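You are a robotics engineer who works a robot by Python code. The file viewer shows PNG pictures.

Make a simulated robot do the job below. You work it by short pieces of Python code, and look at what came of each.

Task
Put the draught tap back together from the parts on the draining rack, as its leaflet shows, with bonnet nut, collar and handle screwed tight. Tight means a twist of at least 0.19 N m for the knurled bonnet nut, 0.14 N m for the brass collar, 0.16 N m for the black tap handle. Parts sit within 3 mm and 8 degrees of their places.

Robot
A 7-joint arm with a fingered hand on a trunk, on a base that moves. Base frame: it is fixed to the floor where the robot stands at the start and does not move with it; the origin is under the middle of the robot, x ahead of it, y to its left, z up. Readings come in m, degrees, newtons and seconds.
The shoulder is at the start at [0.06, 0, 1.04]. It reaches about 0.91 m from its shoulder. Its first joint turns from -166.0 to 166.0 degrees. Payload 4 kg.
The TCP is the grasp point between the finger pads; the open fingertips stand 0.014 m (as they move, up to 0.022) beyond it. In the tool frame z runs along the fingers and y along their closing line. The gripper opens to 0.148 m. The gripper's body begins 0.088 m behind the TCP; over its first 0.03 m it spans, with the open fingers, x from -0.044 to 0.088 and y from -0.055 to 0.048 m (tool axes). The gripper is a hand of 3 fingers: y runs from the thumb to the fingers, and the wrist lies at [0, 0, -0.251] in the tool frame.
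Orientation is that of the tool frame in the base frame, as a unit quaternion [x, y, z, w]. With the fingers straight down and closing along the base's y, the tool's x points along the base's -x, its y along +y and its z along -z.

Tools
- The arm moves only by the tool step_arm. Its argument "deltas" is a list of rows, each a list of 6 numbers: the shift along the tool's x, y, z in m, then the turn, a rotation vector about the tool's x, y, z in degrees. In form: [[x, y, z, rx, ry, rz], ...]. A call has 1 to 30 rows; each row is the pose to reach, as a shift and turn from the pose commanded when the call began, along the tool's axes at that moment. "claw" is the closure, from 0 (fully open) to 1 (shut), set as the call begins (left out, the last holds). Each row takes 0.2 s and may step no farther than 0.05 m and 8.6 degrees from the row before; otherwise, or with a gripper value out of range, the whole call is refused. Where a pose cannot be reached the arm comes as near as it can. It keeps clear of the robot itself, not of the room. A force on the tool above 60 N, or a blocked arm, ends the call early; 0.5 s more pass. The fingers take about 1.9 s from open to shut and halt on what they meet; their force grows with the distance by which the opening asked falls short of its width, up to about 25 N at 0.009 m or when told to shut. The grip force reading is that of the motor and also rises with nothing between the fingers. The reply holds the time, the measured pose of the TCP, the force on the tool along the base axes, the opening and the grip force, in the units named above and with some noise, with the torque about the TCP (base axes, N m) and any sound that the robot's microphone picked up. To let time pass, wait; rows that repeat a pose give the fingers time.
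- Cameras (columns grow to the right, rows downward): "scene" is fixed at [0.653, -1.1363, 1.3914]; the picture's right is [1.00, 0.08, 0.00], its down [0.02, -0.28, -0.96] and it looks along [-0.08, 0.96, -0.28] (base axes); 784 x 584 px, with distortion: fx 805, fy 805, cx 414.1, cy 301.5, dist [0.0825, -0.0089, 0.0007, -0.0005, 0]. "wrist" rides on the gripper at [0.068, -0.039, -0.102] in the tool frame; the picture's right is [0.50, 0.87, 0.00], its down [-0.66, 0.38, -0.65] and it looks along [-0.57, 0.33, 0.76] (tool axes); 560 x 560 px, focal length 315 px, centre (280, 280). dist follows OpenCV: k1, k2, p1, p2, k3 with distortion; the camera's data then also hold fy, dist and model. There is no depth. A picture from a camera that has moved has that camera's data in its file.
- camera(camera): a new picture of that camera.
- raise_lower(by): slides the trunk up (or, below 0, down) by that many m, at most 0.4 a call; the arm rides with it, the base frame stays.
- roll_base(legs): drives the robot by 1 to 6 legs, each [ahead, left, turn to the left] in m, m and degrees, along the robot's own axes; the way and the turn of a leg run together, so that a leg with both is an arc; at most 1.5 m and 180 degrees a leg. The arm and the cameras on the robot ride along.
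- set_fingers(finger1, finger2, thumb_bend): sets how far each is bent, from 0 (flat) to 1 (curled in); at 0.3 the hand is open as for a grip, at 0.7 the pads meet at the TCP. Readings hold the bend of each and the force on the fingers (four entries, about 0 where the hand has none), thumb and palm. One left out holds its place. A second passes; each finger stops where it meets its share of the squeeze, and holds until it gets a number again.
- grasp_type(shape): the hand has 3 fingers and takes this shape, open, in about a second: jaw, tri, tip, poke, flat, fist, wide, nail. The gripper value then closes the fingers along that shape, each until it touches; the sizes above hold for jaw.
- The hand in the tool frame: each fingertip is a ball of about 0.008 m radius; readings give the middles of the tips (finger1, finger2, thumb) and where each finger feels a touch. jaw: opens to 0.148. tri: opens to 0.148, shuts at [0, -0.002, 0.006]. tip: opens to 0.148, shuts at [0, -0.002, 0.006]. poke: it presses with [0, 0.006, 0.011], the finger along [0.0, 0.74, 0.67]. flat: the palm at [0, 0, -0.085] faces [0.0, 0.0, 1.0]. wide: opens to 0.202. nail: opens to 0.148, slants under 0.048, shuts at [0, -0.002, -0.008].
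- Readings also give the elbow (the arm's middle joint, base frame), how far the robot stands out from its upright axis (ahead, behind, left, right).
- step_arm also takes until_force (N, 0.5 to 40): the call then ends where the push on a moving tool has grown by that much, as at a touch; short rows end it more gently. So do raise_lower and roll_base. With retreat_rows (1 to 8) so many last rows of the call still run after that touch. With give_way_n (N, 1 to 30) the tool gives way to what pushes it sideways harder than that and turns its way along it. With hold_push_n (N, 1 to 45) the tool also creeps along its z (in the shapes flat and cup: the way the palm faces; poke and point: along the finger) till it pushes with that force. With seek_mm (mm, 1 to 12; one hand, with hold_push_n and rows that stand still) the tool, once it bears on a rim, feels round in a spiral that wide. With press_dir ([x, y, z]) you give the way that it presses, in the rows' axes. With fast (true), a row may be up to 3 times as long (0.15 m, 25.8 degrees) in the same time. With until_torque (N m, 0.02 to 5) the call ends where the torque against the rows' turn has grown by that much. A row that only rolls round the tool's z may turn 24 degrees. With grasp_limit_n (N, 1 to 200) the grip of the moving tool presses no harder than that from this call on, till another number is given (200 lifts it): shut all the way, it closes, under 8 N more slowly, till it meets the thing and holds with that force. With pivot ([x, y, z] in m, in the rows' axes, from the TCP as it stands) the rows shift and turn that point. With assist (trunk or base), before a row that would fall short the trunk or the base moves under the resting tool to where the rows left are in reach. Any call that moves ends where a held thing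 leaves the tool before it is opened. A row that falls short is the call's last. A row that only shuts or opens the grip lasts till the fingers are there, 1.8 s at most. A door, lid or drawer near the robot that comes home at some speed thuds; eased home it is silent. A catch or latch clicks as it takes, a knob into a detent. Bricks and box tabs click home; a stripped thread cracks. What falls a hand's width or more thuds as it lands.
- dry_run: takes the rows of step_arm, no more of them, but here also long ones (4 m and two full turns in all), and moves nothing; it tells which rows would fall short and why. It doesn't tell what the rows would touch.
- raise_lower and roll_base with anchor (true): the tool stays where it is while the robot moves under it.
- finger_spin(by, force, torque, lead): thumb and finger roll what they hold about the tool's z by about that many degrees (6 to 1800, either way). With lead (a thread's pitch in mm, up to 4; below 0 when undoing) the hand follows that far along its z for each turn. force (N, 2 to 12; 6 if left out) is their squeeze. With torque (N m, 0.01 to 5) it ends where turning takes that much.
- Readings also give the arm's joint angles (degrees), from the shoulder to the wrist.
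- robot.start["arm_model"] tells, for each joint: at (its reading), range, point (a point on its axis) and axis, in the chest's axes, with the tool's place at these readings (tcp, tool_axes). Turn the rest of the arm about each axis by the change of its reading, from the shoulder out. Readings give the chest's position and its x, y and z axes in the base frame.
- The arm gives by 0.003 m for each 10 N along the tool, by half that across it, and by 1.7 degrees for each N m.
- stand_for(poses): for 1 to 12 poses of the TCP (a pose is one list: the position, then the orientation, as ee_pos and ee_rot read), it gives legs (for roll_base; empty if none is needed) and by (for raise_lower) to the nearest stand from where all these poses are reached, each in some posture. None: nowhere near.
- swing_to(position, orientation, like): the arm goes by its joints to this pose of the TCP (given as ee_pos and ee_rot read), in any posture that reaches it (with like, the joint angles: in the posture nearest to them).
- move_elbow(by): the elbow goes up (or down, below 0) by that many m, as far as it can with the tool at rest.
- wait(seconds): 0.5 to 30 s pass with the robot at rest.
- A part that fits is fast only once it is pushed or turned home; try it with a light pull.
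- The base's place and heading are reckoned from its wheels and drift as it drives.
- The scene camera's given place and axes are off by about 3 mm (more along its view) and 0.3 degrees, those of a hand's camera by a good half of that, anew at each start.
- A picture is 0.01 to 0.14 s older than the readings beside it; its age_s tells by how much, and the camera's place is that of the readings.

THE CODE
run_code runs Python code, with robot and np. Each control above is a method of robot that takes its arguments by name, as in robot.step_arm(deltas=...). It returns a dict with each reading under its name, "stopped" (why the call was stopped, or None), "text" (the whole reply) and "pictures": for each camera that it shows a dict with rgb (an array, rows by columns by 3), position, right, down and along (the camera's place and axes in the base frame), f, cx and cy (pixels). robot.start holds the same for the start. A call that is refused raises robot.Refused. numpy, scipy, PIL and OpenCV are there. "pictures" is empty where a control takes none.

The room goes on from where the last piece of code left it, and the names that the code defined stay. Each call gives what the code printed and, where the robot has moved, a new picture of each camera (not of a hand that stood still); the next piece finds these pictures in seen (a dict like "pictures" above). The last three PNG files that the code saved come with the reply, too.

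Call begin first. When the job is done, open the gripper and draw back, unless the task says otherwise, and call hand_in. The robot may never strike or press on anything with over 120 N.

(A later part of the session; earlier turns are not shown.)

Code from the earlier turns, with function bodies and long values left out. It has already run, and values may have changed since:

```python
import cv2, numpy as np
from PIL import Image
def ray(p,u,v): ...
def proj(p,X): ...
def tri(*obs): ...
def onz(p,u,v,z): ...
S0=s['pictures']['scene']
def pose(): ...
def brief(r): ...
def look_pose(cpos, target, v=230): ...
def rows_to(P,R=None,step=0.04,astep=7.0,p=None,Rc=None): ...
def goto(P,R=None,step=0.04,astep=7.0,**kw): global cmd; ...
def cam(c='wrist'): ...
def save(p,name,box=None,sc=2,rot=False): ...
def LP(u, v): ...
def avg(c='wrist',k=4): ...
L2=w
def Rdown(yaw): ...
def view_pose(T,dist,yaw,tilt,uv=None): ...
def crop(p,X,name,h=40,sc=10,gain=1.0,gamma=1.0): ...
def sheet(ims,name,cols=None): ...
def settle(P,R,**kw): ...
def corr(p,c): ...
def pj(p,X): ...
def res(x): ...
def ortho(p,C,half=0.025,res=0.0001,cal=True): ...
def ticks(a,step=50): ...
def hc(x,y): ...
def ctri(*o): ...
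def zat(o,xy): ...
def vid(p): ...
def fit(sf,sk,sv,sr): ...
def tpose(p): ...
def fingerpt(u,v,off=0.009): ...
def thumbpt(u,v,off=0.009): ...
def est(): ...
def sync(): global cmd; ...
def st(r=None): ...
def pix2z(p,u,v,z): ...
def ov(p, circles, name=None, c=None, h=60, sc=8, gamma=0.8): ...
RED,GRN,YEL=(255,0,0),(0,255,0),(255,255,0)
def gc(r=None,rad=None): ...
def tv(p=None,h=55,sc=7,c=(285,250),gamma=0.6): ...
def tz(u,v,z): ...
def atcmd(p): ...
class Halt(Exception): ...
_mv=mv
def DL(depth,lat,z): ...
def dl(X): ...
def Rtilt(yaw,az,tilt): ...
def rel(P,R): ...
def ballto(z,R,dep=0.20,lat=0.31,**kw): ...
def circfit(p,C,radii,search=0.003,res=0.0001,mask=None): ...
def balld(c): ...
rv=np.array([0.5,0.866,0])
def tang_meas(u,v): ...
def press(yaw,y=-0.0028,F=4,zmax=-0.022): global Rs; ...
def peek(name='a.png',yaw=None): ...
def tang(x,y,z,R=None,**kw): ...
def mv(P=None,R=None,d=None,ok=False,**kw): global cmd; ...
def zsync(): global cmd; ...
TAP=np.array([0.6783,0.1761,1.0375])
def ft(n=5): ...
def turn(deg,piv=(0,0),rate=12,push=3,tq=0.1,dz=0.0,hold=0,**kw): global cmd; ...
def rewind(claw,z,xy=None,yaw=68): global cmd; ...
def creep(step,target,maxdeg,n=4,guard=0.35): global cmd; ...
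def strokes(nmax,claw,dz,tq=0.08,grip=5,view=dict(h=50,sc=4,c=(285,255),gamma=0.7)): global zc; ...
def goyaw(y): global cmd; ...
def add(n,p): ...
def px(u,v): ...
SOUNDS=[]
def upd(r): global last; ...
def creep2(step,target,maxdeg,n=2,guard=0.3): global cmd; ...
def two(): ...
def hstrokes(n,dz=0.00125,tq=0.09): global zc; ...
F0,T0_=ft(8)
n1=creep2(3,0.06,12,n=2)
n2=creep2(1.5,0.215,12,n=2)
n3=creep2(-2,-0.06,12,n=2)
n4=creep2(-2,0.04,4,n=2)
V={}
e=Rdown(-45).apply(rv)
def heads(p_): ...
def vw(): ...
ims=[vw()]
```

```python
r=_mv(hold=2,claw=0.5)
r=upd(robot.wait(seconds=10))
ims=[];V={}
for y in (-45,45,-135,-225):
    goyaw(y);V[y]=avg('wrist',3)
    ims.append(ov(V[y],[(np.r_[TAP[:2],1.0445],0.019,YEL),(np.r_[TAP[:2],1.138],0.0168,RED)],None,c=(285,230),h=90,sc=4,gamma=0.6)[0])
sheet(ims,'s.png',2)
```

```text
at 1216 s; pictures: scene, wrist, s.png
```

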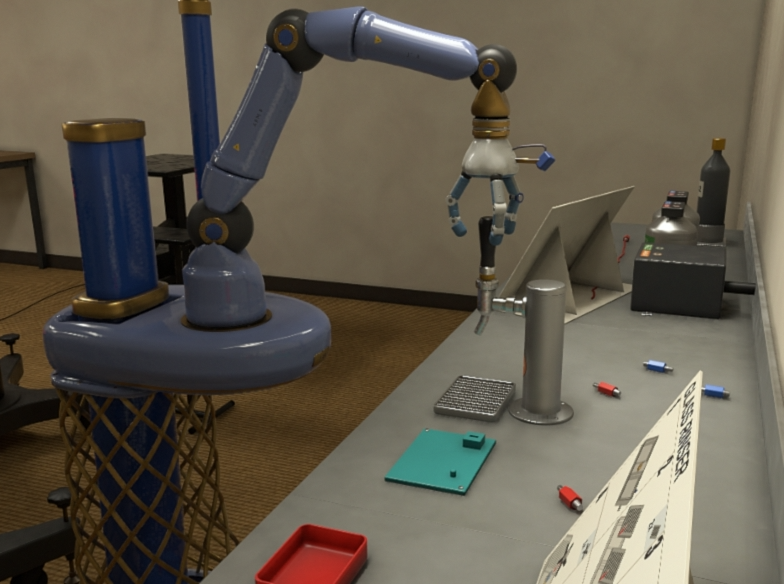

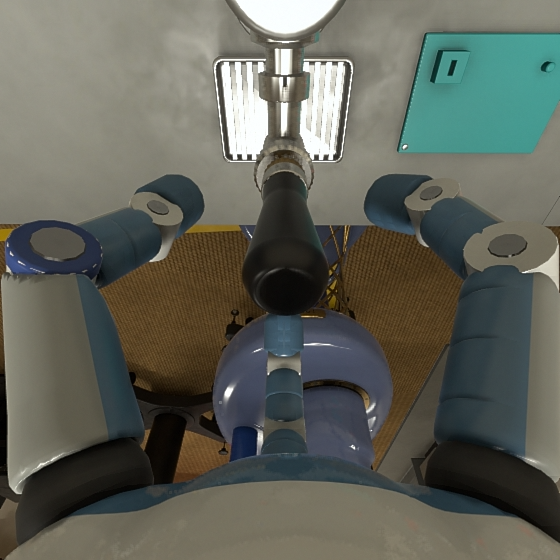

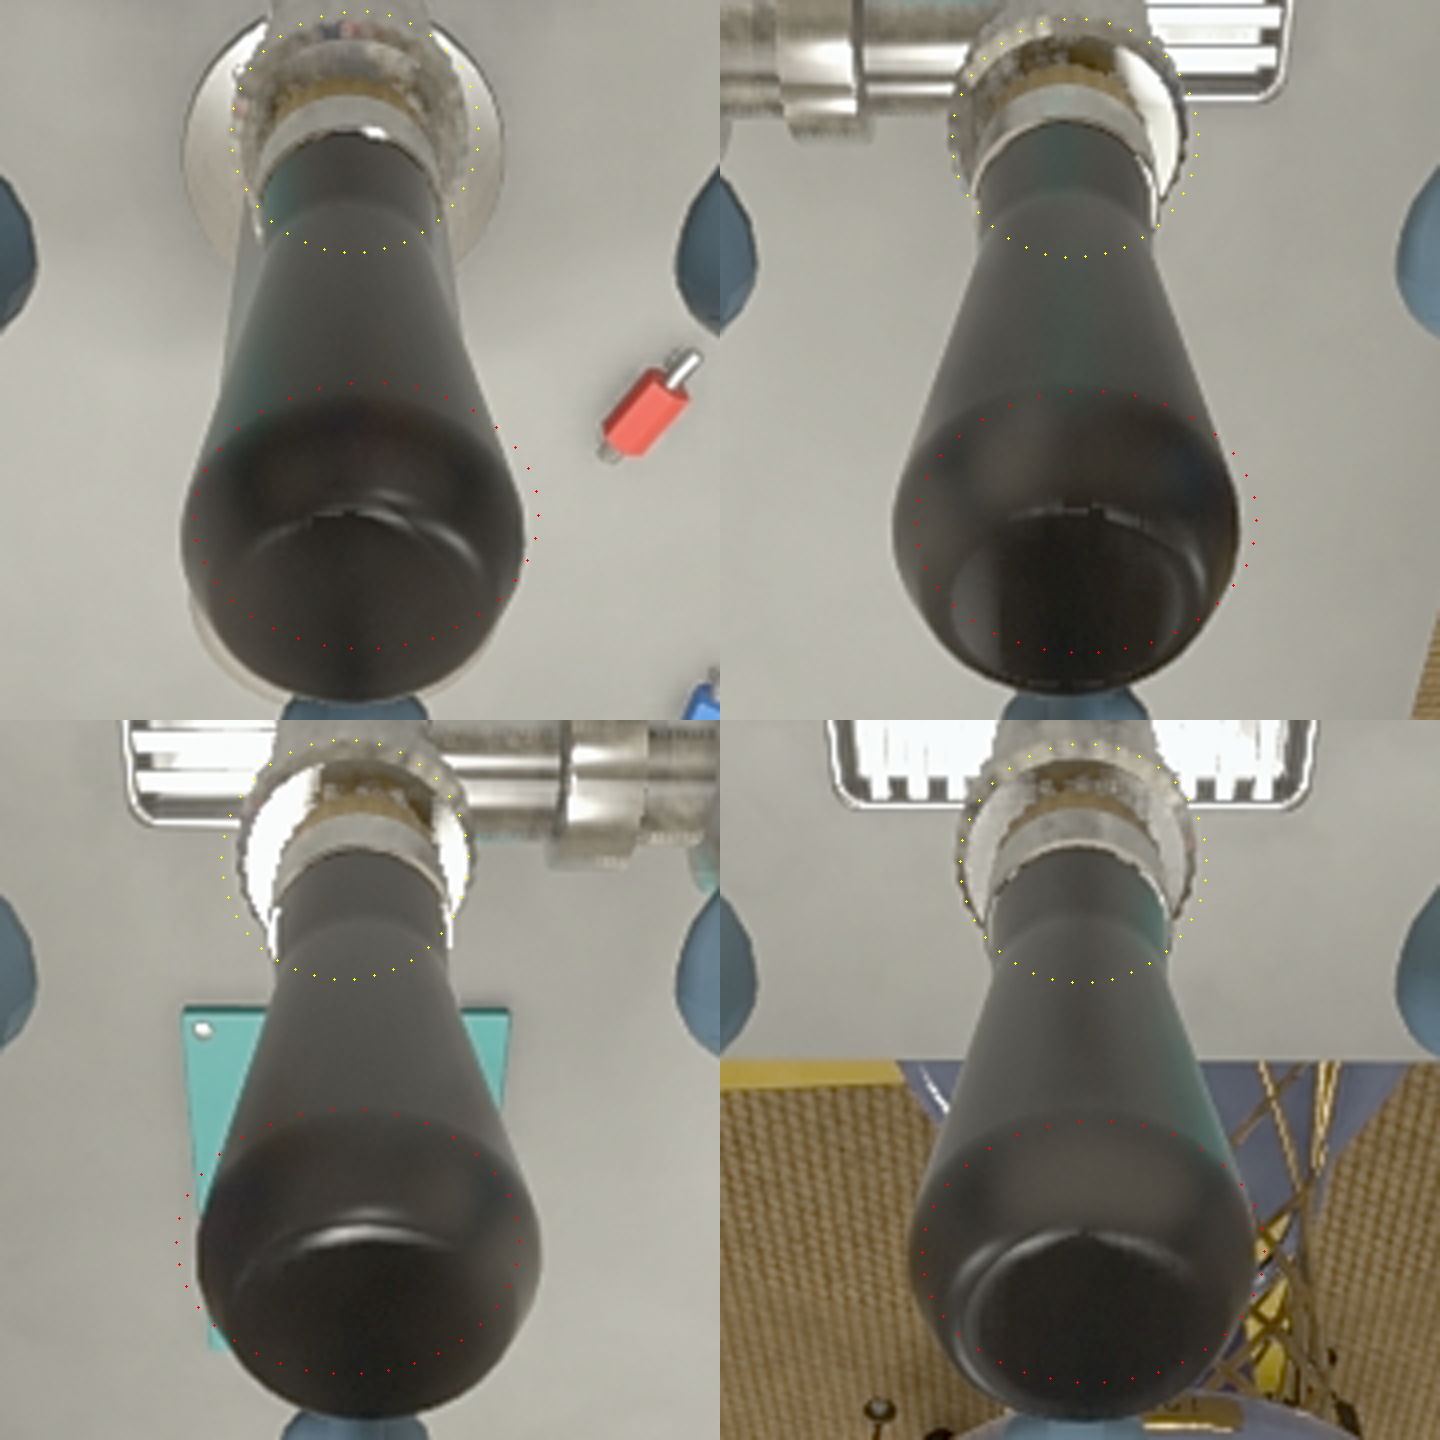

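```python
goyaw(-135)
r=mv(np.r_[TAP[:2],1.20],step=0.02,hold=1,until_force=4);st()
r=mv([0.56,0.21,1.20],step=0.03,hold=2);st()
r=mv(hold=4,claw=0.0,grasp_limit_n=200);st()
r=upd(robot.wait(seconds=5))
S=avg('scene',5)
sheet([Image.fromarray(S0['rgb']),Image.fromarray(S['rgb'])],'a.png',2)
sheet([tv(S,70,6,(492,270),0.7),tv(L2,60,7,(322,70),1.0)],'s.png',2)
print(SOUNDS)
```

```text
t 1220.8 pos [0.6781, 0.1781, 1.1991] F [-0.5, -0.3, 0.2] T [-0.02, 0.02, -0.04] w 0.073 g 0.0 [0.0, 0.0, 0.1, 0.0, 0.0, 0.0] j7 39.0 
t 1222.5 pos [0.5614, 0.2099, 1.1999] F [-0.42, -0.31, -0.28] T [-0.01, 0.0, 0.01] w 0.0731 g 0.1 [0.0, 0.0, 0.0, 0.1, 0.0, 0.2] j7 43.0 
t 1224.7 pos [0.5616, 0.21, 1.1997] F [-0.06, 0.01, -0.05] T [0.01, 0.0, -0.01] w 0.1465 g 0.0 [0.0, 0.0, 0.0, 0.0, 0.1, 0.1] j7 43.0 
[]
at 1230 s; pictures: scene, wrist, a.png, s.png
```

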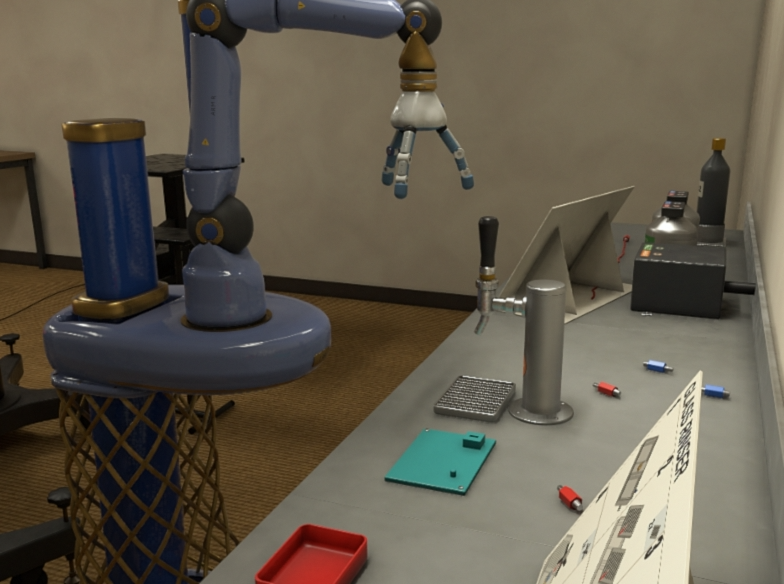

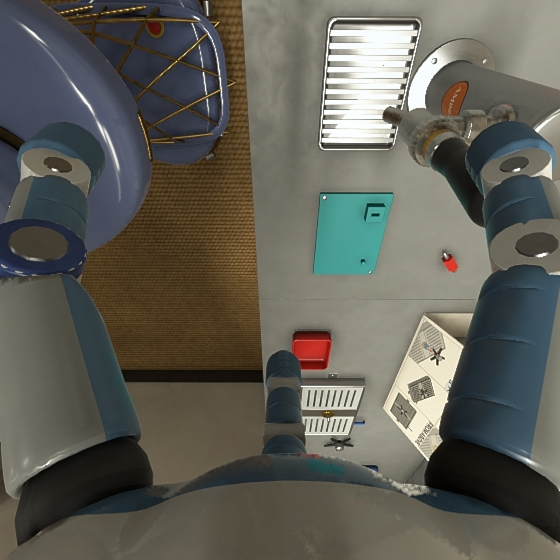

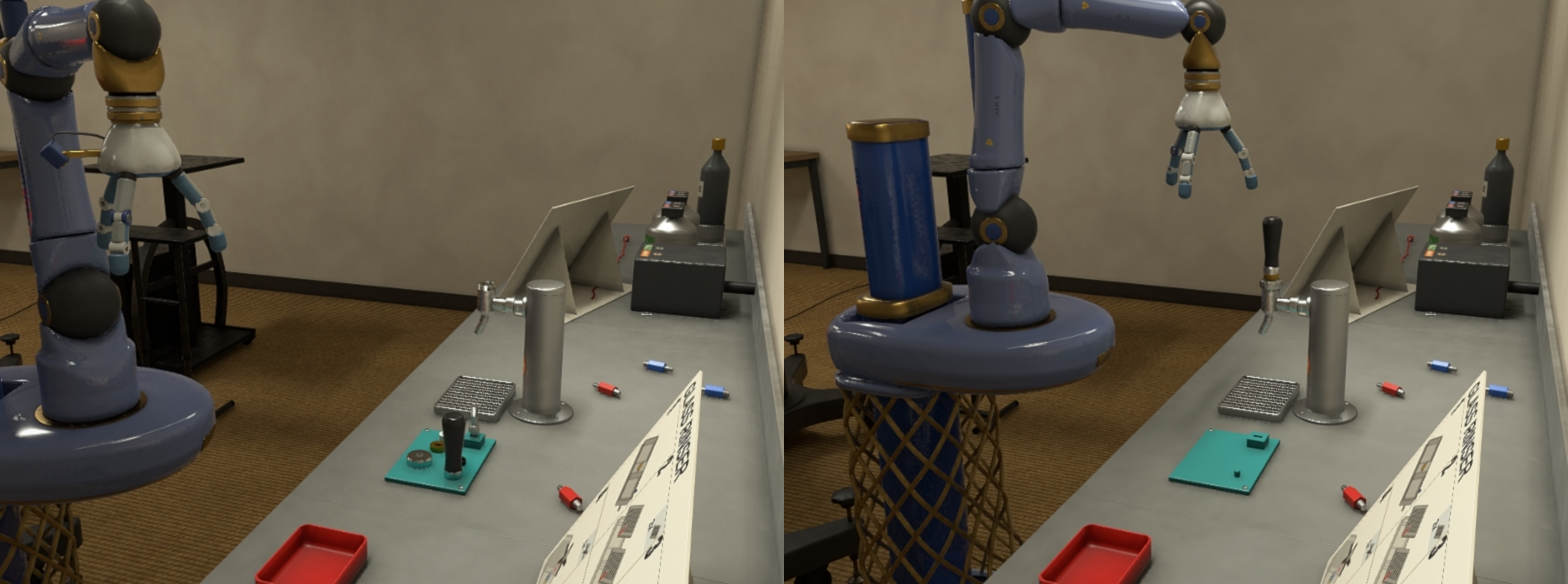

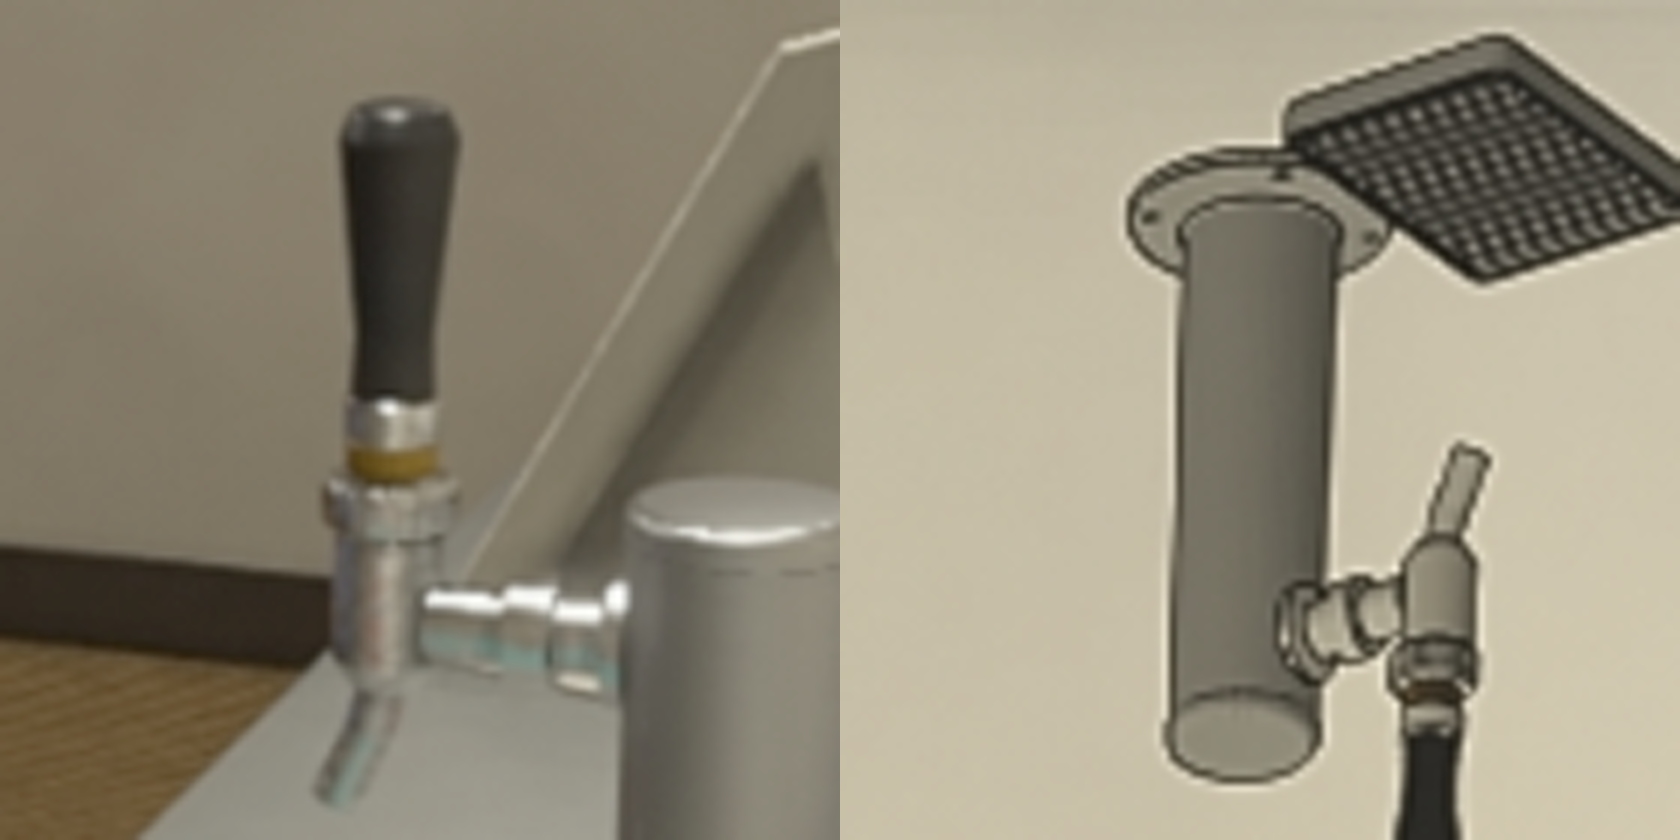

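Request:
hand_in()

```text
Handed in.
```

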